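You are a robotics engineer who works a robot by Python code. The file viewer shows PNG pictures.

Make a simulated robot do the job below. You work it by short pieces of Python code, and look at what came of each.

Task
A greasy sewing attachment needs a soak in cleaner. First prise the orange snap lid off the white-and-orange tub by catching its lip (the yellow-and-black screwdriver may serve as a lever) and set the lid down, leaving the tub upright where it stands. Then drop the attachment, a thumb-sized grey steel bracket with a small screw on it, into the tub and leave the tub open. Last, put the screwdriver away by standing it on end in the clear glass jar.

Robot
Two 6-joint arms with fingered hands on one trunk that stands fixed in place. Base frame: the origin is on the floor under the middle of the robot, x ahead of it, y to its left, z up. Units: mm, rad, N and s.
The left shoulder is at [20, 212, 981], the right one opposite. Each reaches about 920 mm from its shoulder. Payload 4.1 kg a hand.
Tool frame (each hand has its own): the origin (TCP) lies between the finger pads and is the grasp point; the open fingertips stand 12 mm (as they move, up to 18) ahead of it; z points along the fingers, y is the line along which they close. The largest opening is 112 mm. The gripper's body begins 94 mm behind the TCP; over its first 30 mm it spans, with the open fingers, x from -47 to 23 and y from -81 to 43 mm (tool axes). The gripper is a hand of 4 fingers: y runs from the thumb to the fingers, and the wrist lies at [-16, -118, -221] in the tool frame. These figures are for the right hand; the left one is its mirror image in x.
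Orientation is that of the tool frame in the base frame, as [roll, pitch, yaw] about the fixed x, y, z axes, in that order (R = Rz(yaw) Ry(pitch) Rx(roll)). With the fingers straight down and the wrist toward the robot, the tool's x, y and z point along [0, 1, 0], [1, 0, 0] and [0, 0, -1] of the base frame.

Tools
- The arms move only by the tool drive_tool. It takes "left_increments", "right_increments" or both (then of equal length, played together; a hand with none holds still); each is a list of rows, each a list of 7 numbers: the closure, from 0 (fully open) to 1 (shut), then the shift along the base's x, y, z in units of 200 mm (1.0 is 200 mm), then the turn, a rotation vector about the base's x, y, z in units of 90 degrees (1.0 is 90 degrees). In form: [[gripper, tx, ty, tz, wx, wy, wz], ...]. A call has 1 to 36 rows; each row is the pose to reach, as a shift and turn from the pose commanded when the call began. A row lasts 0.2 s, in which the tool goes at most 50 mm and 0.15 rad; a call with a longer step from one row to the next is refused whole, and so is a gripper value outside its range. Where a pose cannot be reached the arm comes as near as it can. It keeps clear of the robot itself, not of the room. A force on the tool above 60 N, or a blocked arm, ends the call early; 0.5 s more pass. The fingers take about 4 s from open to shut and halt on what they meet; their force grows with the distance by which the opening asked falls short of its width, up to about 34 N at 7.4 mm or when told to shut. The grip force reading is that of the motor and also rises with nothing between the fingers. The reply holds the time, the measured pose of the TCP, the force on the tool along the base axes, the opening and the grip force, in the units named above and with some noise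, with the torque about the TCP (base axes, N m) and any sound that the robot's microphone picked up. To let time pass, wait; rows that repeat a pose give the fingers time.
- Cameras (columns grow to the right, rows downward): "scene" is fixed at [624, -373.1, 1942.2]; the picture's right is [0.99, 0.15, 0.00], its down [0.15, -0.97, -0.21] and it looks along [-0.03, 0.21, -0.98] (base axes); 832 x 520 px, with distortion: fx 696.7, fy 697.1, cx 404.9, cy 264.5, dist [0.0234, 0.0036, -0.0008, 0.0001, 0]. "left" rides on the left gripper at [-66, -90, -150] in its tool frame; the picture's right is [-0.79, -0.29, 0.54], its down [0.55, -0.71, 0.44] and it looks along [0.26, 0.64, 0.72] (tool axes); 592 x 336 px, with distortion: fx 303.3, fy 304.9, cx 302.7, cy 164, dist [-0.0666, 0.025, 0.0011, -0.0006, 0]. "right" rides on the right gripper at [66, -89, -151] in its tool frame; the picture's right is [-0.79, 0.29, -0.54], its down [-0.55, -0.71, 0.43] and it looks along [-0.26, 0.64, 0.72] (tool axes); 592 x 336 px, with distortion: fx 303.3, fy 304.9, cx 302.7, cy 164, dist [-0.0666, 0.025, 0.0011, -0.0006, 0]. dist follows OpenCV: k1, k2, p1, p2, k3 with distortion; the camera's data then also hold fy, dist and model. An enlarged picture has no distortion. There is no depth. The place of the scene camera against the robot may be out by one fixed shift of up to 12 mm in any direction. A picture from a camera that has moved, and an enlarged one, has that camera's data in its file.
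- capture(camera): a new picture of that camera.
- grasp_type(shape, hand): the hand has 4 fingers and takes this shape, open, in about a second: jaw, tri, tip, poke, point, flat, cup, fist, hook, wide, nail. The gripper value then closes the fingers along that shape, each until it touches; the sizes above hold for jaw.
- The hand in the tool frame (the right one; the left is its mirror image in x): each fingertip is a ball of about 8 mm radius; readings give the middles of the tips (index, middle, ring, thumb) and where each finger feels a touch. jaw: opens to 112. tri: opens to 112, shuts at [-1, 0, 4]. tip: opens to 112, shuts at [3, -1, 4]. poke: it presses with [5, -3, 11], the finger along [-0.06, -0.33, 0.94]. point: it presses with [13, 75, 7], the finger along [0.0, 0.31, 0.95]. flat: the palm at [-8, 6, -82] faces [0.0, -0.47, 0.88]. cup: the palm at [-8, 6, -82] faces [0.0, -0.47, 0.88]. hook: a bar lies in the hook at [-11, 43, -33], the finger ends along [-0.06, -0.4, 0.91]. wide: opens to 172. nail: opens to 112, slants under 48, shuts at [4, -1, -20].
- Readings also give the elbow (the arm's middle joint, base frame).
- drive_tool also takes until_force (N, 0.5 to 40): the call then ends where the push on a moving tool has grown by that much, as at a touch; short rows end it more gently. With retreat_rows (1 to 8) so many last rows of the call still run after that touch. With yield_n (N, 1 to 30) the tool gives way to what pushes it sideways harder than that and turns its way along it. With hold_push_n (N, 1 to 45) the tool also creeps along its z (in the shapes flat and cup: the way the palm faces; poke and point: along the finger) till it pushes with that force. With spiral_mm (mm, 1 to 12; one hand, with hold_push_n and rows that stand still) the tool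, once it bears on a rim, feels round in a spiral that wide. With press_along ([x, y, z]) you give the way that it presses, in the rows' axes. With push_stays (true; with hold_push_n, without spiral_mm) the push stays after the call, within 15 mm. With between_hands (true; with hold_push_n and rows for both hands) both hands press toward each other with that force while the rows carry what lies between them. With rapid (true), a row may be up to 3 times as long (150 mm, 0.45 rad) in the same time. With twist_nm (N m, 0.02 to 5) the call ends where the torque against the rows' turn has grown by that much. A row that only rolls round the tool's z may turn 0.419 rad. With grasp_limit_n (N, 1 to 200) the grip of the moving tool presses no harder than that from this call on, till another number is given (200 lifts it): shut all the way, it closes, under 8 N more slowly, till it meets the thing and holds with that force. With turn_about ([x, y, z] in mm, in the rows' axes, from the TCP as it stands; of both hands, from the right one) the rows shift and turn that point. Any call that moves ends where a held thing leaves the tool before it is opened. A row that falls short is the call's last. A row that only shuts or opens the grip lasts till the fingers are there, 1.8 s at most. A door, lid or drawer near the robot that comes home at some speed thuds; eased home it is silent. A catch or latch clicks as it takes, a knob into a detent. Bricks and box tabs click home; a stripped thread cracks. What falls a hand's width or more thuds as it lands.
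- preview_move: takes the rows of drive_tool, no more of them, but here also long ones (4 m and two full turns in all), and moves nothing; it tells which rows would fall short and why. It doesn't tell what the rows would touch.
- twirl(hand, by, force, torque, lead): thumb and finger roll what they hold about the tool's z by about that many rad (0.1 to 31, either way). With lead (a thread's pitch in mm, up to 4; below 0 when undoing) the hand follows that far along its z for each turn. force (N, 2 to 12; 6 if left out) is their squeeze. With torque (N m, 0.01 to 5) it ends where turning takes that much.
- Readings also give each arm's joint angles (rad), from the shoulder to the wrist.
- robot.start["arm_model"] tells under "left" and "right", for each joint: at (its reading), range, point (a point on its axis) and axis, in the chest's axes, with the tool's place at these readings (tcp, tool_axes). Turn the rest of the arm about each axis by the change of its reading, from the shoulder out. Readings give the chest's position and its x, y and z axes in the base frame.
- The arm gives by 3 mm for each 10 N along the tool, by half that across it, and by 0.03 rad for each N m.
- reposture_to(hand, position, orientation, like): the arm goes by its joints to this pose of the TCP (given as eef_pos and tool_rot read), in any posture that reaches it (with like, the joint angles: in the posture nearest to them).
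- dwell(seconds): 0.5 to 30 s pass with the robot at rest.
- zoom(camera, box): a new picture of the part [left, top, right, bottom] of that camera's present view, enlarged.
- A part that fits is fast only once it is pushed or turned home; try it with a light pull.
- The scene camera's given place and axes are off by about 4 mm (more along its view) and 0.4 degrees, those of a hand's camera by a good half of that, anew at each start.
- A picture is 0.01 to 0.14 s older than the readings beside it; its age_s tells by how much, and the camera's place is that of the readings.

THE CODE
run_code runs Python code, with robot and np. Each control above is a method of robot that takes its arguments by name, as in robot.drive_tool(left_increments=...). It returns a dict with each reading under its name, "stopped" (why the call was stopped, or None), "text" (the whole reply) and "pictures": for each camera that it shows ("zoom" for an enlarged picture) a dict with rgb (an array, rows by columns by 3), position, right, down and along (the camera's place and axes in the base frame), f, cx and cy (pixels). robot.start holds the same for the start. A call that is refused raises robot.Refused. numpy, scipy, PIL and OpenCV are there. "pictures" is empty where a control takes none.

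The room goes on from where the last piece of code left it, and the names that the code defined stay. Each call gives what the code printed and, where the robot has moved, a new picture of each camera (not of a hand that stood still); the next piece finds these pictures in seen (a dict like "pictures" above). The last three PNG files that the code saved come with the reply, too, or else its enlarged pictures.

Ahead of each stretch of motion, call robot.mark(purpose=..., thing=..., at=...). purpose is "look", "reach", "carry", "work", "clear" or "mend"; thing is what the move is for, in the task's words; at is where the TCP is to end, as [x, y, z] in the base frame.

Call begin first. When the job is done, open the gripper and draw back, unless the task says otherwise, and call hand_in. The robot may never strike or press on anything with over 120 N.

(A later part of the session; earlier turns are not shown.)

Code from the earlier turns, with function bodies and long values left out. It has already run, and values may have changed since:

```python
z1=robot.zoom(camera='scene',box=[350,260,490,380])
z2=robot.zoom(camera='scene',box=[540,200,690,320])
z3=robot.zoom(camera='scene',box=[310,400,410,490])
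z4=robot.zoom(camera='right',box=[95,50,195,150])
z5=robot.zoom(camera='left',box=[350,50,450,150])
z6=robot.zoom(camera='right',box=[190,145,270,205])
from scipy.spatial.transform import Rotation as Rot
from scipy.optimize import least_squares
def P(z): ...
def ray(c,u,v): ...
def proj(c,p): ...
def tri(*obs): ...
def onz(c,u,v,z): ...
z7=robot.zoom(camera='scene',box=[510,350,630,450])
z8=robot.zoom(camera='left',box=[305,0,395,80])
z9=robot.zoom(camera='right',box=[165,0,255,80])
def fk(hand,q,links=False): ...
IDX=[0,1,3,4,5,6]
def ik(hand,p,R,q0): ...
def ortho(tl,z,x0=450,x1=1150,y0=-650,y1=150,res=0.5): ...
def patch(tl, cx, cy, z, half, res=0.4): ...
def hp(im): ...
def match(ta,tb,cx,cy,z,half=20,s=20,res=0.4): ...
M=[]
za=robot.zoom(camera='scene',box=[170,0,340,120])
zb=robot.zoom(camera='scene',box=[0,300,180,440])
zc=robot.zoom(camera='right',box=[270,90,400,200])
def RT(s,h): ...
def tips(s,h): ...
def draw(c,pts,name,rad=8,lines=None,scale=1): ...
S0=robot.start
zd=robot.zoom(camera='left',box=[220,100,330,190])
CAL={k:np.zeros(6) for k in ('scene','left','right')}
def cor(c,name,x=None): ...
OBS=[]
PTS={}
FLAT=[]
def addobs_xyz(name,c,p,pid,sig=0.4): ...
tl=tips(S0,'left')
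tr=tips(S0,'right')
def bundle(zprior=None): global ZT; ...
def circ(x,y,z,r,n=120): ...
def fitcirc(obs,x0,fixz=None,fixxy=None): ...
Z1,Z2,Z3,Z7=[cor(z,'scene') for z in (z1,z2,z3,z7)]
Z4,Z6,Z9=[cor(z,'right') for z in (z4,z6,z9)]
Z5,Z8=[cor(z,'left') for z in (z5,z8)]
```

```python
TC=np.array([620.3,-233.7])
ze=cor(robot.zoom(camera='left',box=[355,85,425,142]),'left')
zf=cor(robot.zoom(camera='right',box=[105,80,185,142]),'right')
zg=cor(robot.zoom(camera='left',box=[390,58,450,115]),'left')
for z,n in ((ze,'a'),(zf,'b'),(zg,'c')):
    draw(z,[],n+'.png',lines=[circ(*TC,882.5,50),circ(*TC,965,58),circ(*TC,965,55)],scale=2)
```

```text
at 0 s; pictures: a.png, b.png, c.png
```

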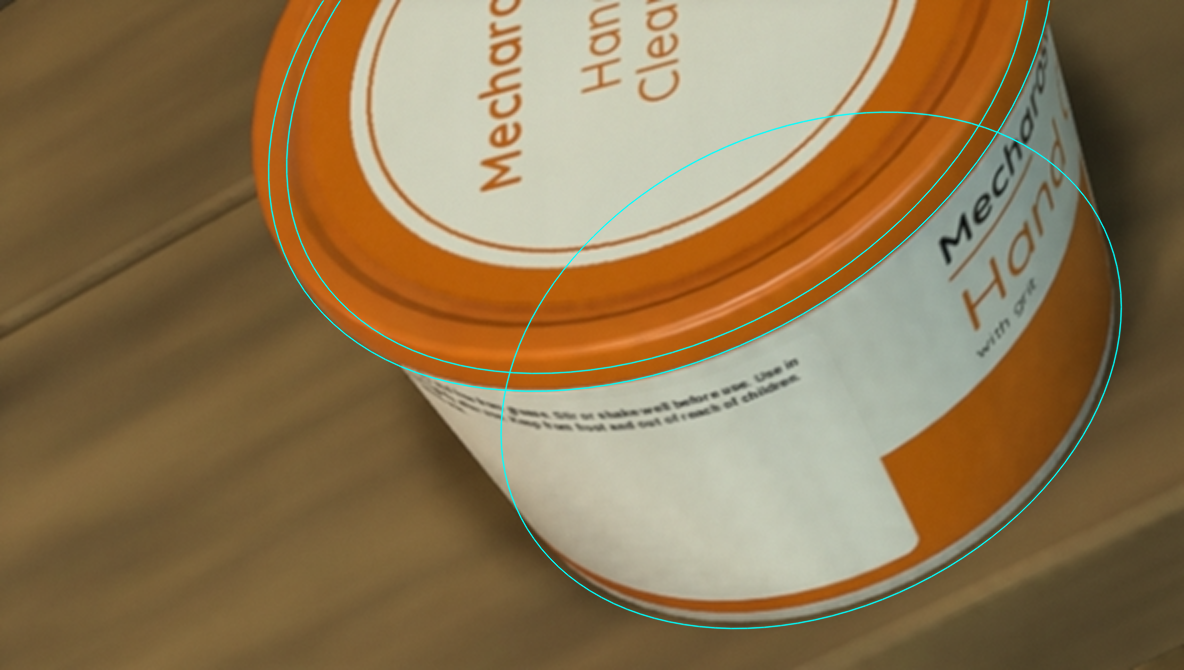

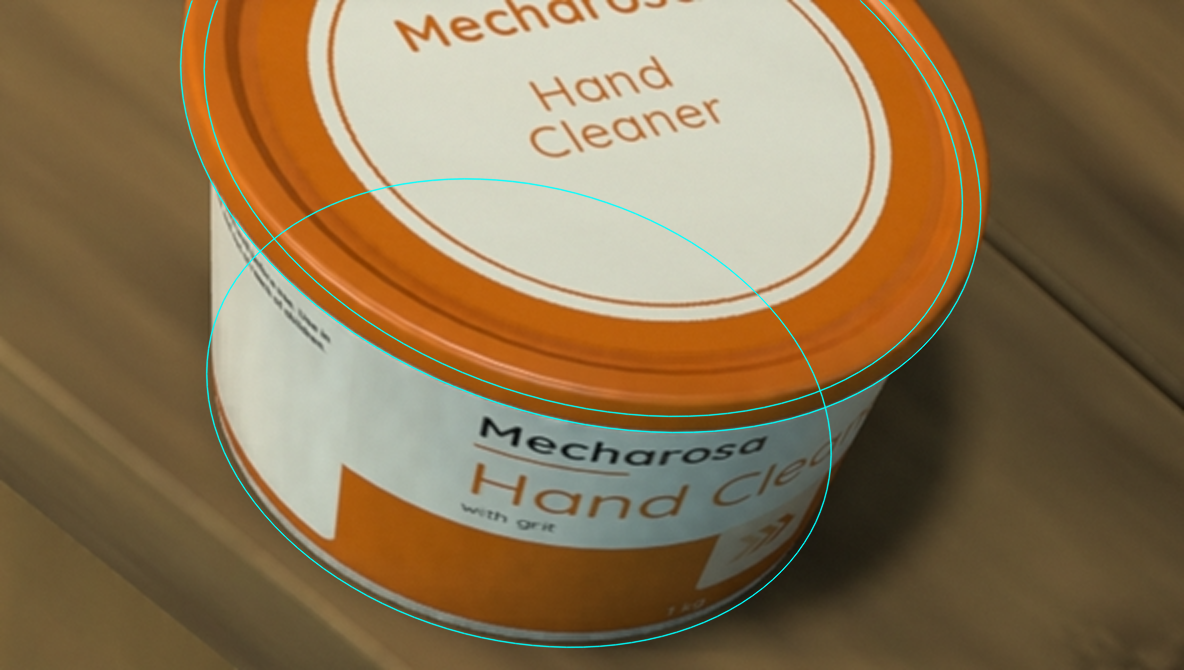

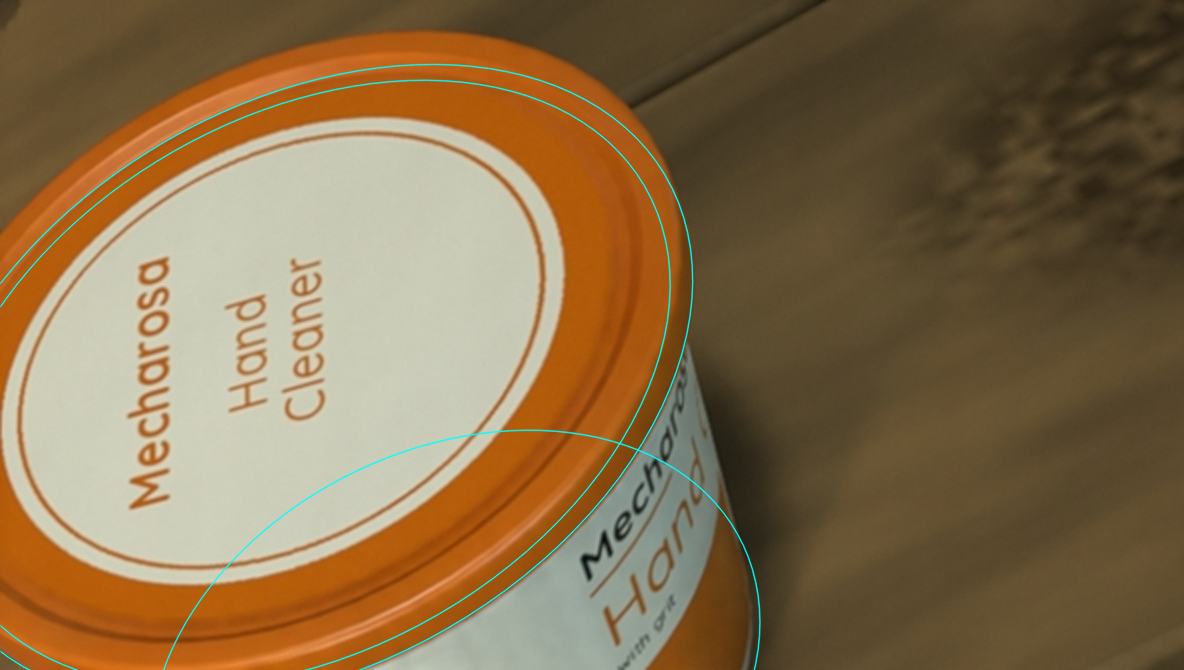

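```python
from scipy.interpolate import CubicSpline, PchipInterpolator
from scipy.spatial.transform import RotationSpline, Slerp
UP=np.array([0,0,1.]); rad=np.radians
def az(a): return np.array([np.cos(rad(a)),np.sin(rad(a)),0])
def frame(y,z):
    z=np.array(z,float);z/=np.linalg.norm(z); y=np.array(y,float); y-=z*(y@z); y/=np.linalg.norm(y)
    return np.array([np.cross(y,z),y,z]).T
def R_hold(psi,pitch): return frame(az(psi-90),az(psi)*np.cos(rad(pitch))-UP*np.sin(rad(pitch)))
def R_pry(a,beta):
    i=-az(a); return frame(i*np.sin(rad(beta))+UP*np.cos(rad(beta)),i*np.cos(rad(beta))-UP*np.sin(rad(beta)))
S=S0
CMD={h:[*RT(S0,h),0.0] for h in ('left','right')}
def curve(hand,wps,start=None):
    st=start or CMD[hand]
    W=[st]+[[np.array(w[0],float),w[1],w[2]] for w in wps]
    d=[max(np.linalg.norm(b[0]-a[0])/50,Rot.from_matrix(b[1]@a[1].T).magnitude()/0.15,1e-3) for a,b in zip(W,W[1:])]
    t=np.r_[0,np.cumsum(d)];T=t[-1];t/=T
    ps=PchipInterpolator(t,[w[0] for w in W]); gs=PchipInterpolator(t,[w[2] for w in W])
    rs=PchipInterpolator(t,[Rot.from_matrix(w[1]@st[1].T).as_rotvec() for w in W])
    return st,ps,rs,gs,T
def ease(n,a=0.25):
    u=np.arange(1,n+1)/n; v=1/(1-a)
    return np.where(u<a,v*u*u/(2*a),np.where(u>1-a,1-v*(1-u)**2/(2*a),v*(u-a/2)))
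def mkrows(plan,n=None,speed=0.8,lin=False):
    cs={h:curve(h,w) for h,w in plan.items()}
    if n is None: n=int(max(2,np.ceil(max(c[4] for c in cs.values())/speed/0.75)))
    while True:
        s=np.arange(1,n+1)/n if lin else ease(n); out={};ok=True
        for h,(st,ps,rs,gs,T) in cs.items():
            p=ps(s)-st[0]; r=rs(s)
            dp=np.linalg.norm(np.diff(np.vstack([[0,0,0],p]),axis=0),axis=1).max()
            rr=Rot.from_rotvec(np.vstack([[0,0,0],r])); dr=(rr[1:]*rr[:-1].inv()).magnitude().max()
            ok&=dp<49.5 and dr<0.149
            out[h+'_increments']=np.c_[np.clip(gs(s),0,1),p/200,r/(np.pi/2)].tolist()
        if ok: return out
        n+=1
def show(s,hands=('left','right')):
    print('t',s['clock'],'stopped:',s['stopped'])
    for h in hands:
        print(h,{k[len(h)+1:]:v for k,v in s.items() if k.startswith(h+'_')})
    ex={k:v for k,v in s.items() if not k.startswith(('left_','right_','chest')) and k not in('text','pictures','clock','stopped')}
    if ex: print(ex)
def go(plan,n=None,speed=0.8,lin=False,quiet=False,**kw):
    global S
    rows=mkrows(plan,n,speed,lin)
    S=robot.drive_tool(**rows,**kw)
    for h,w in plan.items():
        if S['stopped'] or 'hold_push_n' in kw or 'yield_n' in kw: CMD[h]=[*RT(S,h),w[-1][2]]
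        else: CMD[h]=[np.array(w[-1][0],float),w[-1][1],w[-1][2]]
    if not quiet: print(S['text'])
    return S
def pv(plan,**k):
    r=robot.preview_move(**mkrows(plan,**k)); print(r['text'])
def simik(hand,wps,n=12,q=None,start=None):
    st,ps,rs,gs,T=curve(hand,wps,start); q=S[hand+'_joint angles'] if q is None else q
    for s in np.linspace(0,1,n+1)[1:]:
        q,e=ik(hand,ps(s),Rot.from_rotvec(rs(s)).as_matrix()@st[1],q); _,_,pts=fk(hand,q,True)
        print(round(s,2),ps(s).round(),q[IDX],round(e,1),'elb',pts[3].round(),'w5',pts[5].round(),'w6',pts[6].round())
    return q
Rh=R_hold(85,15); ph=np.r_[TC,929]-2*Rh[:,2]
planR=[(ph-110*az(85)+[0,0,55],Rh,0.15),(ph,Rh,0.2)]
simik('right',planR)
Rp=R_pry(150,18); pp=np.r_[TC,968]+az(150)*62
planL=[(pp+az(150)*60,Rp,0.75),(pp,Rp,0.75)]
simik('left',planL)
pv({'right':planR,'left':planL})
# tub wall radius from silhouettes
def axisdist(c,u,v):
    o,d=ray(c,u,v); t=((TC-o[:2])@d[:2])/(d[:2]@d[:2]); p=o+t*d; return np.linalg.norm(p[:2]-TC).round(1),p[2].round(1)
print([axisdist(ze,u/2,v/2) for u,v in [(408,372),(500,490),(1050,45),(1105,230)]],[axisdist(zf,u/2,v/2) for u,v in [(211,190),(212,370),(884,380),(820,505)]])
```

```text
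0.08 [ 359. -348. 1241.] [-0.29 -0.24  1.56 -0.47  1.26  0.58] 0.0 elb [ -30. -353. 1324.] w5 [ 231. -379. 1455.] w6 [ 274. -379. 1399.]
0.17 [ 408. -348. 1204.] [-0.01 -0.14  1.52 -0.09  1.06  0.32] 0.0 elb [   3. -340. 1332.] w5 [ 272. -429. 1400.] w6 [ 317. -415. 1348.]
0.25 [ 452. -348. 1169.] [ 0.2  -0.01  1.46  0.28  1.    0.06] 0.0 elb [  52. -346. 1329.] w5 [ 312. -469. 1339.] w6 [ 358. -445. 1293.]
0.33 [ 492. -348. 1136.] [ 0.33  0.14  1.4   0.58  1.02 -0.15] 0.0 elb [ 101. -363. 1313.] w5 [ 349. -500. 1277.] w6 [ 397. -467. 1238.]
0.42 [ 526. -348. 1105.] [ 0.42  0.28  1.33  0.8   1.06 -0.29] 0.0 elb [ 146. -384. 1288.] w5 [ 384. -523. 1216.] w6 [ 431. -482. 1184.]
0.5 [ 555. -347. 1075.] [ 0.48  0.42  1.26  0.96  1.11 -0.38] 0.0 elb [ 184. -403. 1257.] w5 [ 414. -537. 1160.] w6 [ 462. -493. 1135.]
0.58 [ 579. -347. 1047.] [ 0.51  0.54  1.19  1.06  1.16 -0.44] 0.0 elb [ 215. -417. 1225.] w5 [ 439. -546. 1111.] w6 [ 487. -499. 1090.]
0.67 [ 596. -346. 1020.] [ 0.53  0.65  1.13  1.13  1.19 -0.48] 0.0 elb [ 238. -427. 1196.] w5 [ 459. -551. 1069.] w6 [ 506. -502. 1053.]
0.75 [ 608. -346.  994.] [ 0.54  0.72  1.08  1.17  1.21 -0.52] 0.0 elb [ 254. -432. 1172.] w5 [ 471. -552. 1036.] w6 [ 518. -502. 1022.]
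0.83 [ 614. -335.  970.] [ 0.54  0.76  1.1   1.19  1.18 -0.57] 0.0 elb [ 264. -432. 1160.] w5 [ 477. -542. 1012.] w6 [ 524. -492.  997.]
0.92 [ 618. -291.  949.] [ 0.49  0.77  1.22  1.25  1.09 -0.68] 0.0 elb [ 272. -420. 1163.] w5 [ 482. -498.  990.] w6 [ 528. -448.  976.]
1.0 [ 620. -236.  930.] [ 0.42  0.78  1.35  1.35  1.   -0.82] 0.0 elb [ 283. -403. 1166.] w5 [ 483. -443.  971.] w6 [ 530. -393.  956.]
0.08 [ 393.  -28. 1176.] [-0.99  0.1   1.97 -0.93  0.77  1.07] 0.0 elb [  61.  279. 1347.] w5 [ 249.   51. 1366.] w6 [ 298.   30. 1321.]
0.17 [ 397.  -40. 1136.] [-0.87  0.06  2.31 -1.67  0.53  1.75] 0.0 elb [  57.  298. 1343.] w5 [ 224.   57. 1291.] w6 [ 280.   32. 1257.]
0.25 [ 404.  -53. 1100.] [-0.7   0.11  2.46 -2.5   0.61  2.45] 0.0 elb [  79.  291. 1342.] w5 [ 211.   58. 1217.] w6 [ 271.   30. 1195.]
0.33 [ 413.  -66. 1069.] [-0.62  0.25  2.55 -2.85  0.93  2.74] 1.0 elb [ 125.  262. 1336.] w5 [ 207.   54. 1150.] w6 [ 269.   23. 1137.]
0.42 [ 424.  -81. 1041.] [-0.64  0.43  2.56 -2.85  1.2   2.78] 19.5 elb [ 171.  216. 1323.] w5 [ 212.   24. 1106.] w6 [ 276.   -4. 1100.]
0.5 [ 437.  -97. 1017.] [-0.66  0.64  2.56 -2.85  1.53  2.84] 28.3 elb [ 220.  162. 1293.] w5 [ 213.   -2. 1051.] w6 [ 278.  -27. 1054.]
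0.58 [ 452. -113.  998.] [-0.66  0.82  2.53 -2.85  1.79  2.9 ] 33.8 elb [ 255.  120. 1257.] w5 [ 214.  -19. 1003.] w6 [ 279.  -43. 1013.]
0.67 [ 468. -129.  984.] [-0.65  0.94  2.44 -2.85  1.89  2.91] 39.3 elb [ 276.   93. 1227.] w5 [227. -41. 972.] w6 [292. -63. 986.]
0.75 [ 486. -146.  974.] [-0.65  1.02  2.34 -2.85  1.91  2.91] 43.3 elb [ 287.   76. 1205.] w5 [244. -62. 951.] w6 [309. -83. 969.]
0.83 [ 505. -164.  969.] [-0.66  1.07  2.23 -2.85  1.88  2.9 ] 45.7 elb [ 292.   66. 1192.] w5 [263. -82. 941.] w6 [ 327. -102.  960.]
0.92 [ 528. -182.  968.] [-0.66  1.09  2.12 -2.85  1.79  2.88] 47.0 elb [ 295.   61. 1185.] w5 [ 286. -101.  942.] w6 [ 351. -121.  960.]
1.0 [ 567. -203.  968.] [-0.65  1.13  1.94 -2.85  1.65  2.84] 49.9 elb [ 301.   57. 1173.] w5 [ 324. -125.  945.] w6 [ 389. -144.  963.]
left hand would fall short: row 9, 10, 11, 12, 13, 14, 15, 16, 17, 18, 19, 20, 21, 22, 23 (row 9: joint 3, 4 at its end (1 is at the shoulder); short by 6.0 mm and 0.035 rad; another posture of the arm reaches the last pose)
left fingertips at the last pose, as now bent (base frame): [[581.0, -225.0, 1028.0], [593.0, -205.0, 1029.0], [601.0, -183.0, 1030.0], [551.0, -194.0, 908.0]]
right fingertips at the last pose, as now bent (base frame): [[683.0, -234.0, 940.0], [684.0, -240.0, 918.0], [683.0, -250.0, 897.0], [556.0, -228.0, 929.0]]
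[(np.float64(51.9), np.float64(934.6)), (np.float64(50.2), np.float64(896.7)), (np.float64(52.0), np.float64(931.7)), (np.float64(50.0), np.float64(885.2))] [(np.float64(52.2), np.float64(929.2)), (np.float64(49.0), np.float64(877.4)), (np.float64(51.9), np.float64(929.2)), (np.float64(49.7), np.float64(884.8))]
at 0 s; pictures: scene
```

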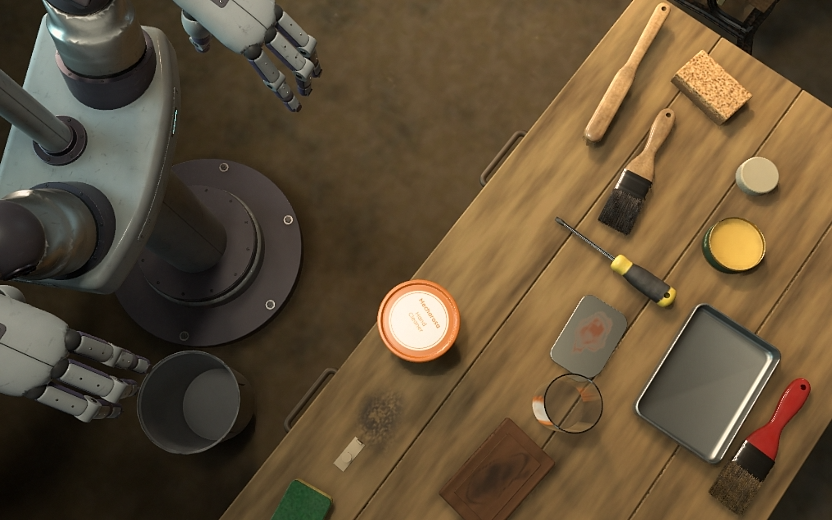

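```python
Rh=R_hold(55,15); ph=np.r_[TC,929]-2*Rh[:,2]
planR=[(ph-120*az(55)+[0,0,55],Rh,0.15),(ph,Rh,0.2)]
simik('right',planR,n=6)
for a in (120,110,100):
    Rp=R_pry(a,20); pp=np.r_[TC,968]+az(a)*62
    planL=[(pp+az(a)*60,Rp,0.75),(pp,Rp,0.75)]
    print(a);q=simik('left',planL,n=8)
    print('down',ik('left',np.r_[715,-125,905]+az(a)*60,R_pry(a,32),q))
    pv({'right':planR,'left':planL})
```

```text
0.17 [ 361. -348. 1201.] [-0.13 -0.37  1.85 -0.37  0.89  0.69] 0.0 elb [ -81. -348. 1314.] w5 [ 198. -397. 1387.] w6 [ 249. -393. 1339.]
0.33 [ 414. -346. 1132.] [ 0.29 -0.25  1.94  0.53  0.54 -0.  ] 0.0 elb [ -33. -324. 1334.] w5 [ 219. -437. 1261.] w6 [ 278. -423. 1226.]
0.5 [ 467. -343. 1070.] [ 0.58  0.01  1.97  1.4   0.67 -0.8 ] 0.0 elb [  52. -359. 1323.] w5 [ 253. -450. 1148.] w6 [ 317. -432. 1125.]
0.67 [ 518. -338. 1015.] [ 0.65  0.27  1.97  1.77  0.81 -1.15] 0.0 elb [ 126. -407. 1282.] w5 [ 298. -448. 1062.] w6 [ 363. -429. 1046.]
0.83 [ 570. -321.  968.] [ 0.6   0.46  1.89  1.93  0.83 -1.32] 0.0 elb [ 185. -426. 1240.] w5 [ 348. -431. 1009.] w6 [ 413. -411.  994.]
1.0 [ 619. -235.  930.] [ 0.43  0.64  1.92  2.27  0.84 -1.62] 0.0 elb [ 248. -406. 1205.] w5 [ 397. -346.  971.] w6 [ 463. -326.  956.]
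120
0.12 [ 409.  -19. 1156.] [-0.84  0.05  2.11 -0.99  0.45  1.02] 0.0 elb [  56.  301. 1342.] w5 [ 269.   96. 1330.] w6 [ 317.   65. 1289.]
0.25 [ 429.  -27. 1101.] [-0.59  0.1   2.03  1.33 -0.01 -1.51] 1.4 elb [  81.  299. 1340.] w5 [ 276.  134. 1219.] w6 [ 326.   91. 1195.]
0.38 [ 451.  -39. 1055.] [-0.22  0.29  2.22  2.3   0.7  -2.81] 0.0 elb [ 159.  302. 1316.] w5 [ 302.  152. 1122.] w6 [ 349.  101. 1114.]
0.5 [ 476.  -55. 1018.] [-0.11  0.54  2.19  2.24  1.07 -2.96] 0.0 elb [ 242.  291. 1271.] w5 [ 338.  154. 1042.] w6 [ 381.   99. 1046.]
0.62 [502. -75. 991.] [-0.08  0.75  2.03  2.16  1.25 -2.99] 2.3 elb [ 299.  276. 1222.] w5 [380. 145. 984.] w6 [418.  87. 997.]
0.75 [529. -99. 974.] [-0.09  0.89  1.87  2.14  1.32 -2.99] 0.8 elb [ 332.  255. 1183.] w5 [416. 124. 947.] w6 [450.  66. 965.]
0.88 [ 557. -126.  968.] [-0.13  0.98  1.72  2.15  1.31 -2.95] 0.0 elb [ 347.  232. 1161.] w5 [447.  98. 933.] w6 [481.  40. 953.]
1.0 [ 589. -180.  968.] [-0.22  1.08  1.52  2.21  1.21 -2.88] 0.0 elb [ 357.  190. 1142.] w5 [479.  43. 933.] w6 [513. -15. 953.]
down (array([-0.04,  1.14,  0.  ,  1.11,  1.78,  0.99, -2.43]), 4.753492210570431e-13)
left hand would fall short: row 6, 7, 8, 9, 10, 11, 12, 13, 14, 15, 16, 17, 18, 19, 20, 21, 22, 23 (row 6: the arm can't take that pose from this posture; short by 4.0 mm and 0.017 rad; another posture of the arm reaches the last pose)
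left fingertips at the last pose, as now bent (base frame): [[592.0, -208.0, 1027.0], [612.0, -197.0, 1028.0], [630.0, -182.0, 1029.0], [579.0, -163.0, 908.0]]
right fingertips at the last pose, as now bent (base frame): [[675.0, -266.0, 940.0], [672.0, -271.0, 918.0], [666.0, -279.0, 897.0], [568.0, -197.0, 929.0]]
110
0.12 [ 420.  -19. 1156.] [-0.81  0.07  2.06 -0.84  0.42  0.84] 0.0 elb [  63.  296. 1343.] w5 [ 287.  104. 1330.] w6 [ 333.   71. 1289.]
0.25 [ 448.  -25. 1102.] [-0.64  0.13  2.21 -0.14 -0.17 -0.02] 0.0 elb [  86.  290. 1341.] w5 [ 311.  149. 1221.] w6 [ 356.  102. 1197.]
0.38 [ 474.  -35. 1056.] [-0.4   0.32  2.39 -0.64 -0.79  0.18] 0.0 elb [ 158.  274. 1323.] w5 [ 349.  172. 1123.] w6 [ 390.  116. 1114.]
0.5 [ 500.  -50. 1019.] [-0.25  0.55  2.34 -0.84 -1.15  0.1 ] 0.0 elb [ 239.  261. 1280.] w5 [ 393.  177. 1042.] w6 [ 428.  116. 1046.]
0.62 [526. -68. 992.] [-0.18  0.75  2.21 -0.99 -1.34  0.05] 0.0 elb [ 296.  249. 1231.] w5 [437. 167. 984.] w6 [466. 105. 996.]
0.75 [551. -90. 975.] [-0.17  0.9   2.05 -1.06 -1.41  0.06] 0.0 elb [ 329.  232. 1191.] w5 [476. 149. 947.] w6 [500.  86. 965.]
0.88 [ 576. -116.  968.] [-0.2   0.99  1.9  -1.06 -1.41  0.1 ] 0.0 elb [ 345.  210. 1166.] w5 [506. 124. 933.] w6 [529.  61. 953.]
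1.0 [ 599. -175.  968.] [-0.3   1.09  1.71 -0.97 -1.34  0.16] 0.0 elb [ 351.  162. 1148.] w5 [530.  64. 933.] w6 [552.   1. 953.]
down (array([-0.05,  1.2 ,  0.  ,  1.31, -1.38, -1.14,  0.52]), 3.593269854758545e-13)
left hand would fall short: row 6, 7, 8, 9, 10, 11, 12, 13, 14, 15, 16, 17, 18, 19, 20, 21, 22, 23 (row 6: the arm can't take that pose from this posture; short by 5.0 mm and 0.017 rad; another posture of the arm reaches the last pose)
left fingertips at the last pose, as now bent (base frame): [[596.0, -203.0, 1027.0], [618.0, -196.0, 1028.0], [639.0, -184.0, 1029.0], [592.0, -156.0, 908.0]]
right fingertips at the last pose, as now bent (base frame): [[675.0, -266.0, 940.0], [672.0, -271.0, 918.0], [666.0, -279.0, 897.0], [568.0, -197.0, 929.0]]
100
0.12 [ 433.  -19. 1156.] [-0.78  0.1   1.98 -0.64  0.41  0.61] 0.0 elb [  73.  289. 1343.] w5 [ 308.  112. 1331.] w6 [ 352.   77. 1290.]
0.25 [ 470.  -24. 1102.] [-0.48  0.18  2.23 -0.87 -0.31  0.59] 0.0 elb [ 110.  291. 1335.] w5 [ 350.  163. 1221.] w6 [ 392.  111. 1197.]
0.38 [ 503.  -33. 1056.] [-0.27  0.39  2.25 -0.99 -0.82  0.42] 0.0 elb [ 190.  281. 1307.] w5 [ 403.  188. 1123.] w6 [ 438.  128. 1114.]
0.5 [ 532.  -46. 1020.] [-0.15  0.63  2.14 -1.15 -1.13  0.33] 0.0 elb [ 266.  273. 1255.] w5 [ 458.  193. 1043.] w6 [ 484.  128. 1047.]
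0.62 [557. -63. 993.] [-0.1   0.83  1.96 -1.27 -1.3   0.3 ] 0.0 elb [ 318.  262. 1201.] w5 [506. 183. 984.] w6 [525. 117. 997.]
0.75 [578. -84. 975.] [-0.09  0.98  1.78 -1.33 -1.39  0.32] 0.0 elb [ 348.  244. 1157.] w5 [544. 164. 948.] w6 [558.  98. 966.]
0.88 [ 596. -109.  968.] [-0.12  1.08  1.63 -1.33 -1.41  0.36] 0.0 elb [ 363.  222. 1130.] w5 [569. 139. 933.] w6 [581.  73. 953.]
1.0 [ 610. -173.  968.] [-0.23  1.17  1.48 -1.24 -1.34  0.4 ] 0.0 elb [ 368.  173. 1113.] w5 [583.  75. 933.] w6 [594.   9. 953.]
down (array([ 0.  ,  1.41,  0.  ,  0.8 , -1.68, -1.28,  0.91]), 1.3222616263627534e-13)
every row is in reach
left fingertips at the last pose, as now bent (base frame): [[602.0, -200.0, 1027.0], [625.0, -196.0, 1028.0], [647.0, -188.0, 1029.0], [606.0, -153.0, 908.0]]
right fingertips at the last pose, as now bent (base frame): [[675.0, -266.0, 940.0], [672.0, -271.0, 918.0], [666.0, -279.0, 897.0], [568.0, -197.0, 929.0]]
at 0 s; pictures: scene
```

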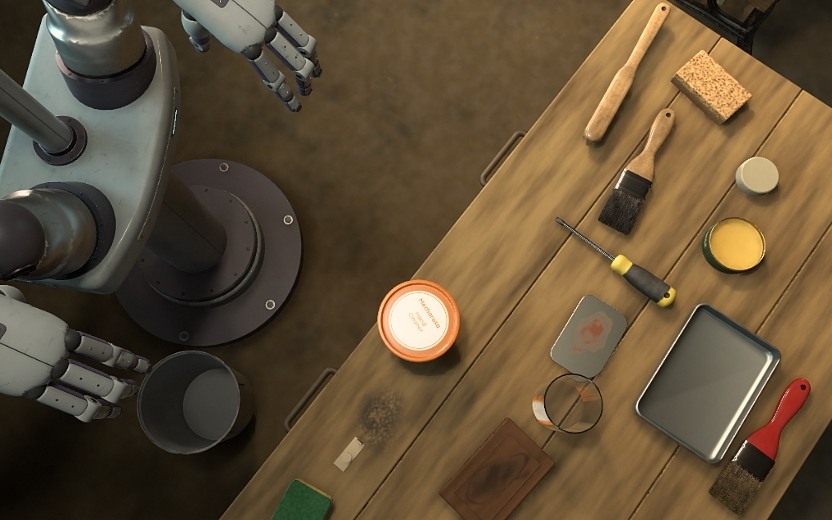

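```python
A_L=115; BETA=20; PSI=50
Rh=R_hold(PSI,15); ph=np.r_[TC,930]-2*Rh[:,2]
planR=[(ph-110*az(PSI)+[0,0,45],Rh,0.18)]
Rp=R_pry(A_L,BETA); pp=np.r_[TC,972]+az(A_L)*115
qg,e=ik('left',pp,Rp,[-0.2,1,0,1.9,-1,-1.4,0.1]); print(qg,e)
q0=np.array(S0['left_joint angles'])
def jpath(hand,q0,qg,g0,g1,n=10,bump=None):
    out=[]
    for s in np.linspace(0,1,n+1)[1:]:
        q=q0+(qg-q0)*s
        if bump is not None: q=q+np.array(bump)*4*s*(1-s)
        p,R=fk(hand,q); out.append((p,R,g0+(g1-g0)*s))
    return out
planL=jpath('left',q0,qg,0,0.75,bump=[0,-0.2,0,0.45,0,0,0])
for w in planL: print(w[0].round(),w[1][:,2])
pv({'right':planR,'left':planL})
```

```text
[-0.27  0.97  0.    1.97 -0.9  -1.42  0.01] 2.608702406996179e-13
[ 413.  -25. 1159.] [ 0.04  0.03 -1.  ]
[ 426.  -36. 1102.] [ 0.07  0.01 -1.  ]
[ 433.  -49. 1054.] [ 0.09 -0.04 -1.  ]
[ 437.  -65. 1015.] [ 0.1  -0.12 -0.99]
[443. -85. 988.] [ 0.12 -0.24 -0.96]
[ 454. -105.  972.] [ 0.14 -0.38 -0.92]
[ 473. -124.  966.] [ 0.18 -0.52 -0.83]
[ 500. -137.  966.] [ 0.23 -0.66 -0.71]
[ 535. -140.  970.] [ 0.31 -0.78 -0.55]
[ 572. -129.  972.] [ 0.4  -0.85 -0.34]
every row is in reach
left fingertips at the last pose, as now bent (base frame): [[572.0, -157.0, 1031.0], [593.0, -148.0, 1032.0], [612.0, -135.0, 1033.0], [563.0, -111.0, 912.0]]
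right fingertips at the last pose, as now bent (base frame): [[601.0, -355.0, 986.0], [598.0, -360.0, 964.0], [591.0, -368.0, 943.0], [500.0, -277.0, 975.0]]
at 0 s; pictures: scene
```

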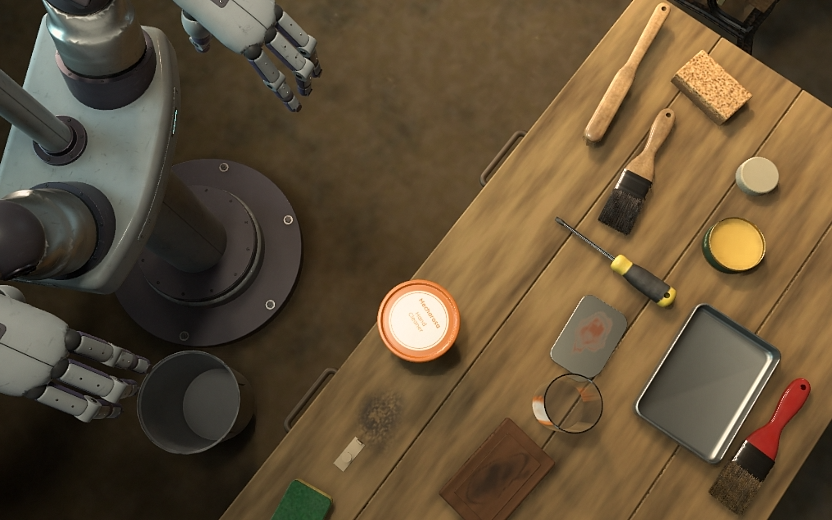

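```python
def straight_jpath(hand,q0,qg,g0,g1,n=10,mid=np.zeros(3)):
    p0=fk(hand,q0)[0];p1=fk(hand,qg)[0]; u=(p1-p0)/np.linalg.norm(p1-p0); ss=np.linspace(0,1,n+1)[1:]
    def f(b):
        W=jpath(hand,q0,qg,g0,g1,n,[b[0],b[1],0,b[2],0,0,0]); r=[]
        for s,w in zip(ss,W):
            d=w[0]-(p0+(p1-p0)*s+np.array(mid)*4*s*(1-s)); r+=list(d-0.8*u*(d@u))
        return r
    b=least_squares(f,np.zeros(3)).x
    return jpath(hand,q0,qg,g0,g1,n,[b[0],b[1],0,b[2],0,0,0])
planL=straight_jpath('left',q0,qg,0,0.76)
for w in planL: print(w[0].round())
r=robot.preview_move(**mkrows({'right':planR,'left':planL})); print(r['text'][:200])
if r['text'].startswith('every row'):
    robot.mark(purpose='reach',thing='white-and-orange tub',at=ph.tolist())
    print(robot.grasp_type(shape='wide',hand='right')['right_fingertips'])
    print(robot.grasp_type(shape='tri',hand='left')['left_fingertips'])
    go({'right':planR,'left':planL})
```

```text
[ 424.  -24. 1186.]
[ 449.  -34. 1152.]
[ 470.  -48. 1121.]
[ 487.  -65. 1093.]
[ 501.  -84. 1069.]
[ 514. -102. 1048.]
[ 528. -118. 1030.]
[ 542. -129. 1013.]
[ 557. -134.  994.]
[ 572. -129.  972.]
every row is in reach
left fingertips at the last pose, as now bent (base frame): [[572.0, -157.0, 1031.0], [593.0, -148.0, 1032.0], [612.0, -135.0, 1033.0], [563.0, -111.0, 912.0]]
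right fingertips a
[[15.3, 92.1, -19.2], [-10.9, 88.7, -15.3], [-37.5, 91.5, -21.3], [1.9, -91.8, -17.5]]
[[-11.5, 63.0, 3.9], [11.3, 63.9, 3.1], [26.3, -18.2, -36.3], [0.1, -64.3, 1.4]]
clock: 6.5
left_eef_pos: [571.5, -129.8, 972.4]
left_tool_rot: [1.918, -0.002, 0.431]
left_ft_force: [0.2, 0.2, -0.1]
left_torque: [-0.02, 0.02, -0.01]
left_width: 24.9
left_finger_force: 0.1
left_shape: tri
left_fingertips: [[-7.5, 21.0, 4.9], [11.1, 21.3, 4.3], [26.5, -21.0, -45.1], [0.6, -20.9, 2.9]]
left_joint angles: [-0.269, 0.974, 0.0, 1.96, -0.908, -1.419, 0.017]
left_elbow: [338.8, 193.5, 1178.0]
right_eef_pos: [550.3, -320.1, 974.6]
right_tool_rot: [-3.138, -1.301, 0.866]
right_ft_force: [-0.3, 0.7, 0.7]
right_torque: [-0.02, -0.04, -0.01]
right_width: 141.8
right_finger_force: 0.0
right_shape: wide
right_fingertips: [[13.8, 77.9, -5.2], [-10.8, 77.8, -5.3], [-36.2, 78.8, -9.0], [0.3, -79.1, -5.6]]
right_joint angles: [0.618, 0.396, 0.0, 2.044, 2.089, 0.843, -1.466]
right_elbow: [164.0, -419.5, 1254.2]
left joints allow a turn about the tool's z of: [1.047, -1.047]
right joints allow a turn about the tool's z of: [0.349, -2.618]
chest position: [0.0, 0.2, 980.8]
chest axes: [[1.0, 0.0, 0.0], [0.0, 1.0, 0.0], [0.0, 0.0, 1.0]]
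at 7 s; pictures: scene, right, left
```

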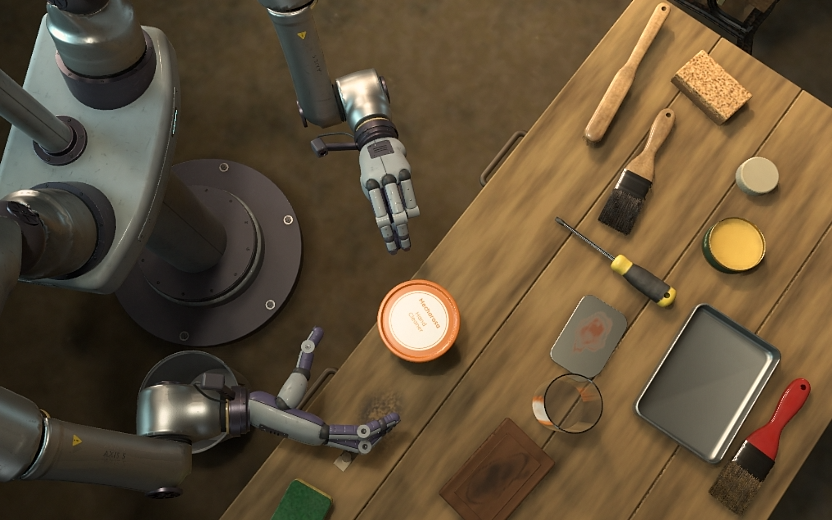

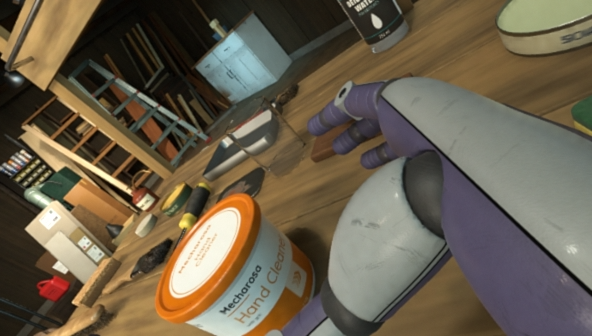

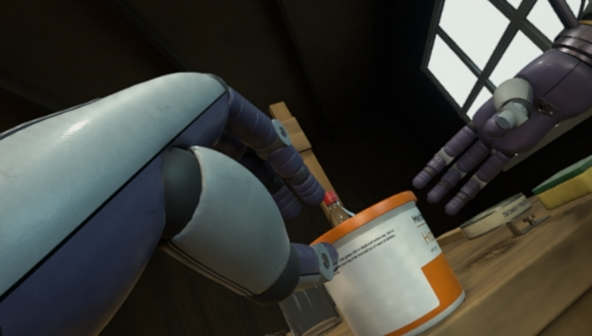

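```python
S1=S
ya=robot.zoom(camera='left',box=[290,170,480,335])
yb=robot.zoom(camera='right',box=[145,180,335,335])
yc=robot.zoom(camera='left',box=[375,175,445,225])
L=[circ(*TC,882.5,49.5),circ(*TC,965,58),circ(*TC,975,57),circ(*TC,965,53.7)]
draw(cor(ya,'left'),list(tips(S,'left'))+list(tips(S,'right')),'a.png',lines=L,scale=2)
draw(cor(yb,'right'),[],'b.png',lines=L,scale=2)
draw(cor(yc,'left'),[],'c.png',scale=2)
```

```text
at 7 s; pictures: a.png, b.png, c.png
```

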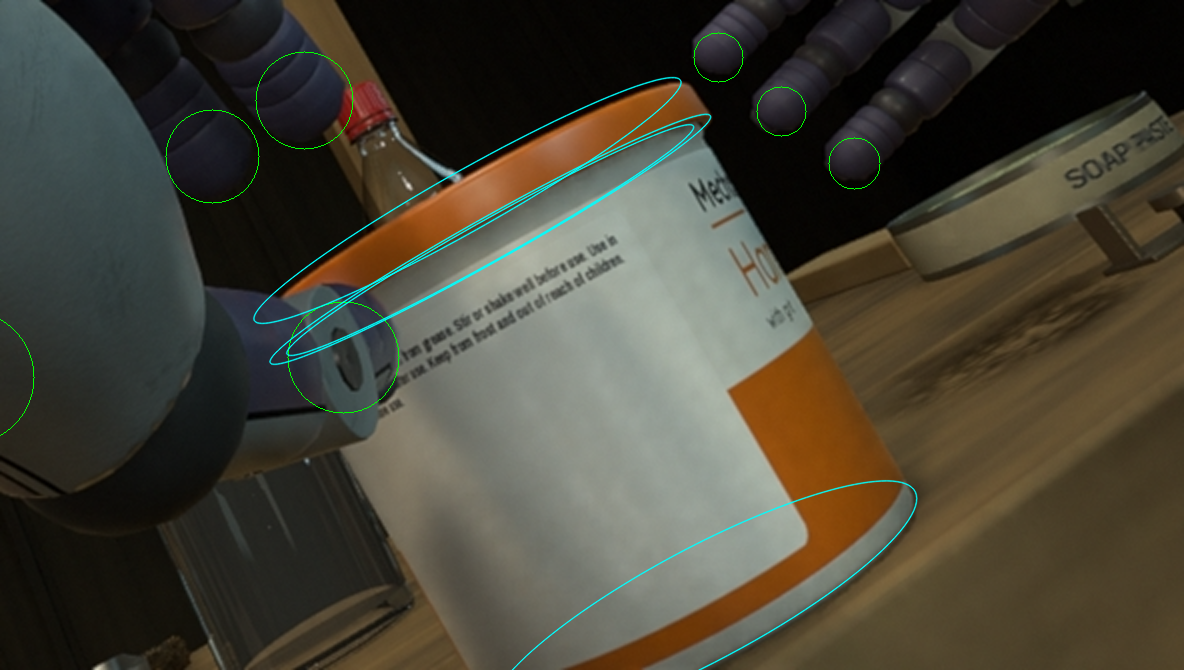

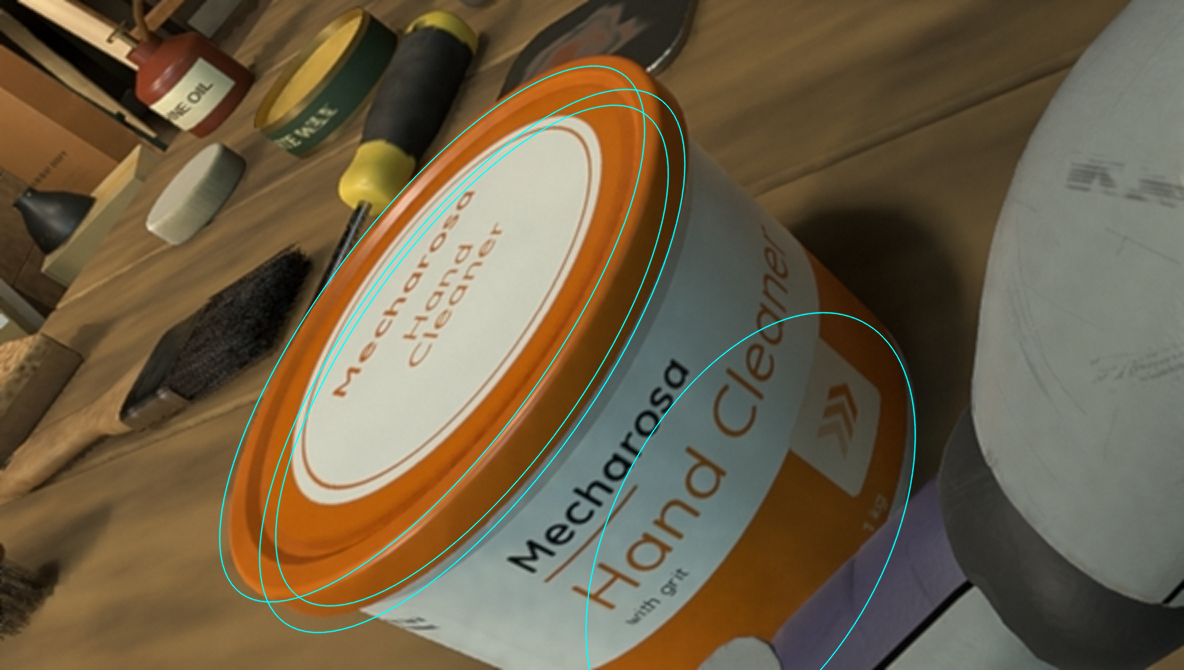

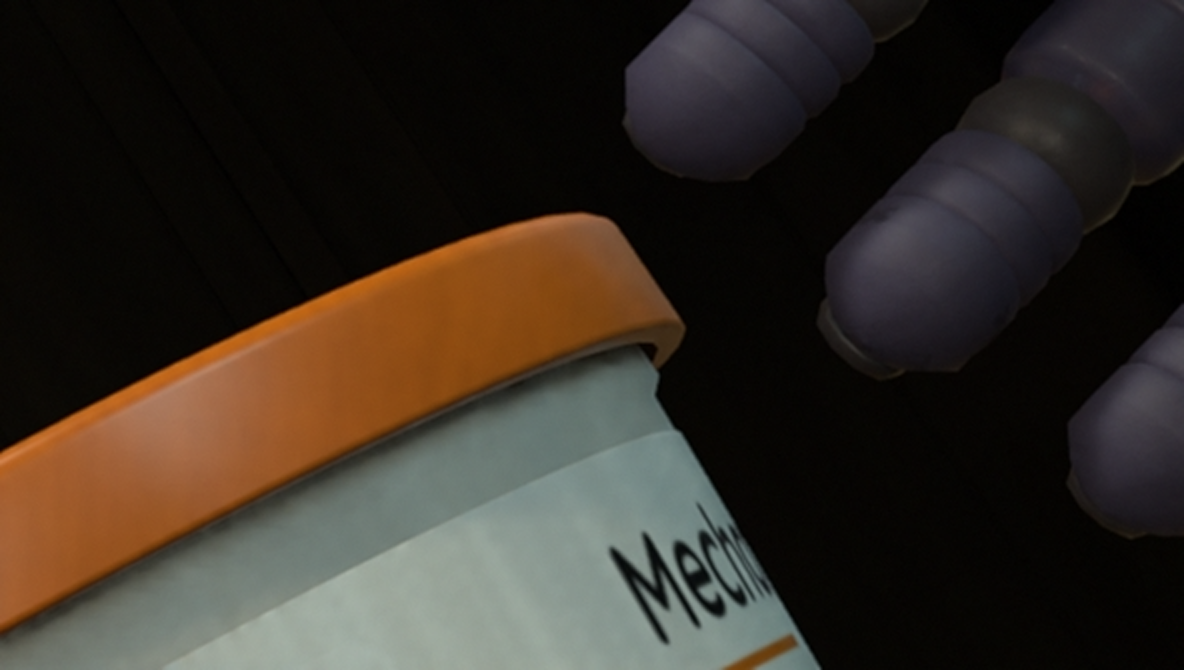

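```python
TC=np.array([620.8,-234.2])
ph=np.r_[TC,930]+1*Rh[:,2]
robot.mark(purpose='reach',thing='white-and-orange tub',at=ph.tolist())
go({'right':[(ph-45*az(PSI)+[0,0,12],Rh,0.18),(ph,Rh,0.30)]},n=9,quiet=True)
print(S['stopped'],S['right_ft_force'],S['right_width'])
if not S['stopped']:
    go({'right':[(ph,Rh,1.0)]},n=2,grasp_limit_n=30)
```

```text
None [0.0, 0.6, -0.6] 121.5
clock: 10.3
left_eef_pos: [571.4, -129.8, 972.4]
left_tool_rot: [1.92, -0.002, 0.432]
left_ft_force: [-0.6, -0.4, -0.7]
left_mean force: [-0.02, 0.13, 0.07]
left_torque: [0.0, 0.01, 0.01]
left_width: 24.9
left_finger_force: 0.1
left_shape: tri
left_fingertips: [[-7.5, 21.0, 4.9], [11.1, 21.3, 4.3], [26.5, -21.0, -45.1], [-0.2, -22.3, 4.1]]
left_joint angles: [-0.269, 0.972, 0.0, 1.96, -0.906, -1.417, 0.017]
left_elbow: [336.8, 193.3, 1179.2]
right_eef_pos: [620.5, -235.0, 929.4]
right_tool_rot: [3.132, -1.312, 0.882]
right_ft_force: [-0.6, -1.1, -1.2]
right_mean force: [-0.23, -0.26, -0.1]
right_torque: [0.08, -0.02, -0.01]
right_width: 98.6
right_finger_force: 29.3
right_shape: wide
right_fingertips: [[12.0, 60.3, 4.4], [-10.6, 54.6, 3.4], [-33.5, 53.2, 1.2], [-1.0, -58.5, 2.8]]
right_touch: [[12.4, 51.0, -12.8], [-11.0, 49.8, 4.3], [-31.7, 49.0, 2.9], [0.7, -51.9, -11.1]]
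right_joint angles: [0.415, 0.639, 0.0, 2.004, 2.45, 0.895, -1.765]
right_elbow: [251.5, -405.0, 1205.4]
right joints allow a turn about the tool's z of: [0.524, -2.618]
chest position: [0.0, 0.2, 980.8]
chest axes: [[1.0, 0.0, 0.0], [0.0, 1.0, 0.0], [0.0, 0.0, 1.0]]
at 10 s; pictures: scene, right
```

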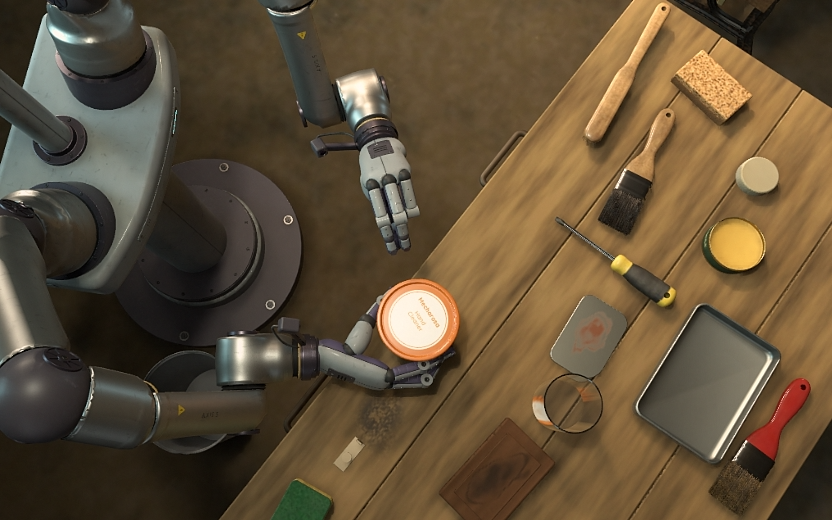

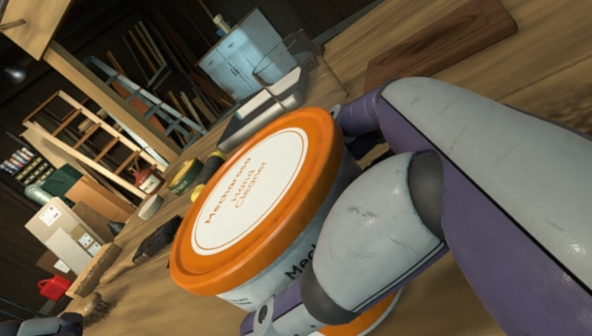

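```python
ya=robot.zoom(camera='left',box=[290,170,480,335])
yb=robot.zoom(camera='scene',box=[350,260,490,380])
L=[circ(*TC,882.5,49.5),circ(*TC,965,58),circ(*TC,975,57)]
draw(cor(ya,'left'),list(tips(S,'left'))+list(tips(S,'right')),'a.png',lines=L,scale=2)
draw(cor(yb,'scene'),list(tips(S,'right')),'b.png',lines=[circ(*TC,970,58)],scale=1)
```

```text
at 10 s; pictures: a.png, b.png
```

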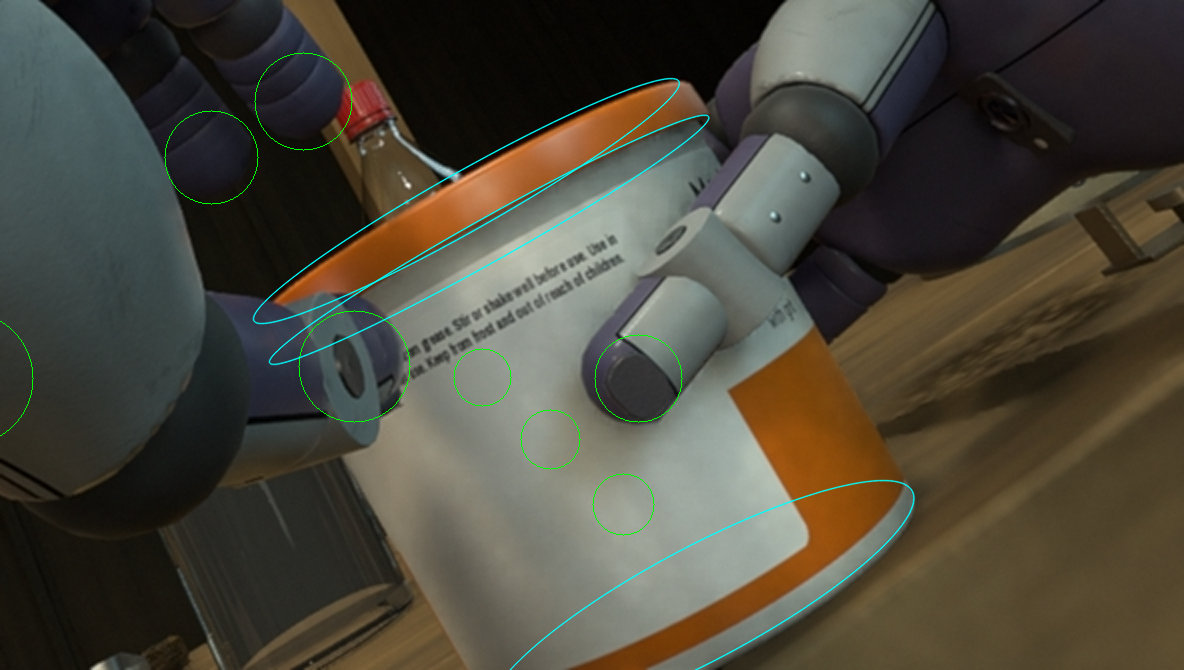

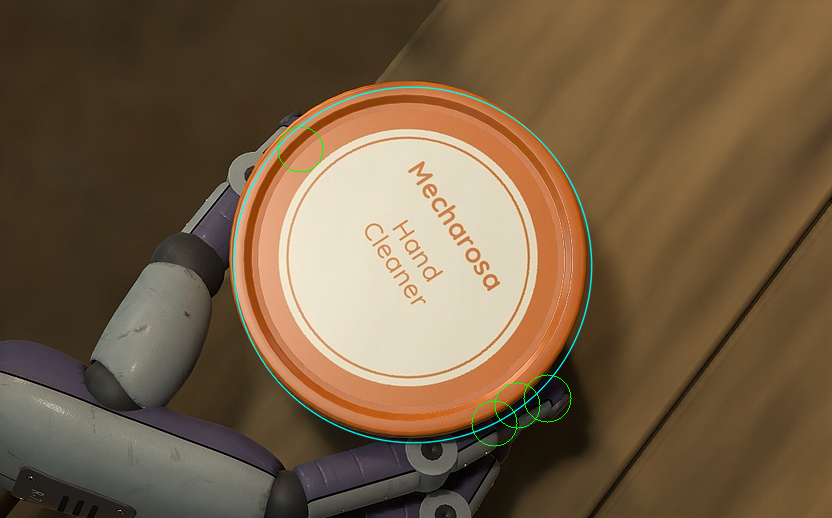

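```python
TC=np.array([619.5,-232.7])
def lp(r,z): return np.r_[TC,z]+az(A_L)*r
robot.mark(purpose='reach',thing='lip of the orange snap lid',at=lp(60,971).tolist())
go({'left':[(lp(68,971.3),Rp,0.83)],'right':[(ph-[0,0,2.5],Rh,1.0)]},n=6,quiet=True)
print(S['stopped'],S['left_ft_force'],S['right_ft_force'],S['left_fingertips'],S.get('left_touch'))
if not S['stopped'] and np.linalg.norm(S['left_ft_force'])<3:
    go({'left':[(lp(56,971.3),Rp,0.83)]},n=8,lin=True,until_force=2.5)
def cyl(P_): 
    P_=np.atleast_2d(P_); d=P_[:,:2]-TC; return np.c_[np.linalg.norm(d,axis=1),np.degrees(np.arctan2(d[:,1],d[:,0])),P_[:,2]]
print(cyl(tips(S,'left')),cyl(S['left_eef_pos']))
ya=robot.zoom(camera='left',box=[260,160,400,290]);yb=robot.zoom(camera='right',box=[100,230,260,335])
```

```text
None [-0.5, -0.4, -0.1] [-2.6, -2.8, 5.5] [[-7.4, 16.9, 5.3], [10.7, 16.8, 4.2], [26.5, -21.0, -45.1], [-0.4, -18.4, 3.0]] None
clock: 14.2
left_eef_pos: [595.2, -180.4, 974.1]
left_tool_rot: [1.92, -0.002, 0.432]
left_ft_force: [0.1, -0.1, 0.0]
left_torque: [0.02, -0.03, 0.02]
left_width: 18.1
left_finger_force: 0.1
left_shape: tri
left_fingertips: [[-7.4, 16.9, 5.3], [10.7, 16.8, 4.2], [26.5, -21.0, -45.1], [0.2, -17.9, 3.6]]
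left_touch: [-, -, -, [2.4, -18.0, 12.0]]
left_joint angles: [-0.356, 1.063, 0.0, 1.785, -0.831, -1.346, 0.07]
left_elbow: [344.7, 151.2, 1164.0]
right_eef_pos: [620.3, -235.3, 929.2]
right_tool_rot: [3.115, -1.314, 0.897]
right_ft_force: [-1.1, -0.5, 1.5]
right_torque: [0.02, -0.04, 0.0]
right_width: 107.8
right_finger_force: 29.8
right_shape: wide
right_fingertips: [[11.7, 60.6, 4.0], [-11.4, 55.0, 5.3], [-34.2, 53.8, 0.0], [-0.4, -57.7, 3.9]]
right_touch: [[13.1, 50.2, -16.5], [-11.2, 50.2, 3.3], [-32.1, 48.3, 2.5], [1.9, -50.5, -12.0]]
right_joint angles: [0.417, 0.642, 0.0, 2.005, 2.452, 0.906, -1.77]
right_elbow: [249.9, -401.2, 1205.0]
left joints allow a turn about the tool's z of: [2.793, -1.92]
chest position: [-0.1, 0.2, 980.8]
chest axes: [[1.0, 0.0001, 0.0001], [-0.0001, 1.0, 0.0], [-0.0001, 0.0, 1.0]]
stopped in row 8 (left hand): the force on the tool changed by as much as was asked; the commanded pose now lies on the row's line, as far along as the tool got
[[ 47.52 123.95 988.15]
 [ 49.11 102.41 988.47]
 [110.42 100.95 969.85]
 [ 60.41 114.69 956.05]] [[ 57.67 114.92 974.1 ]]
at 14 s; pictures: scene, right, left, 085_zoom.png, 086_zoom.png
```

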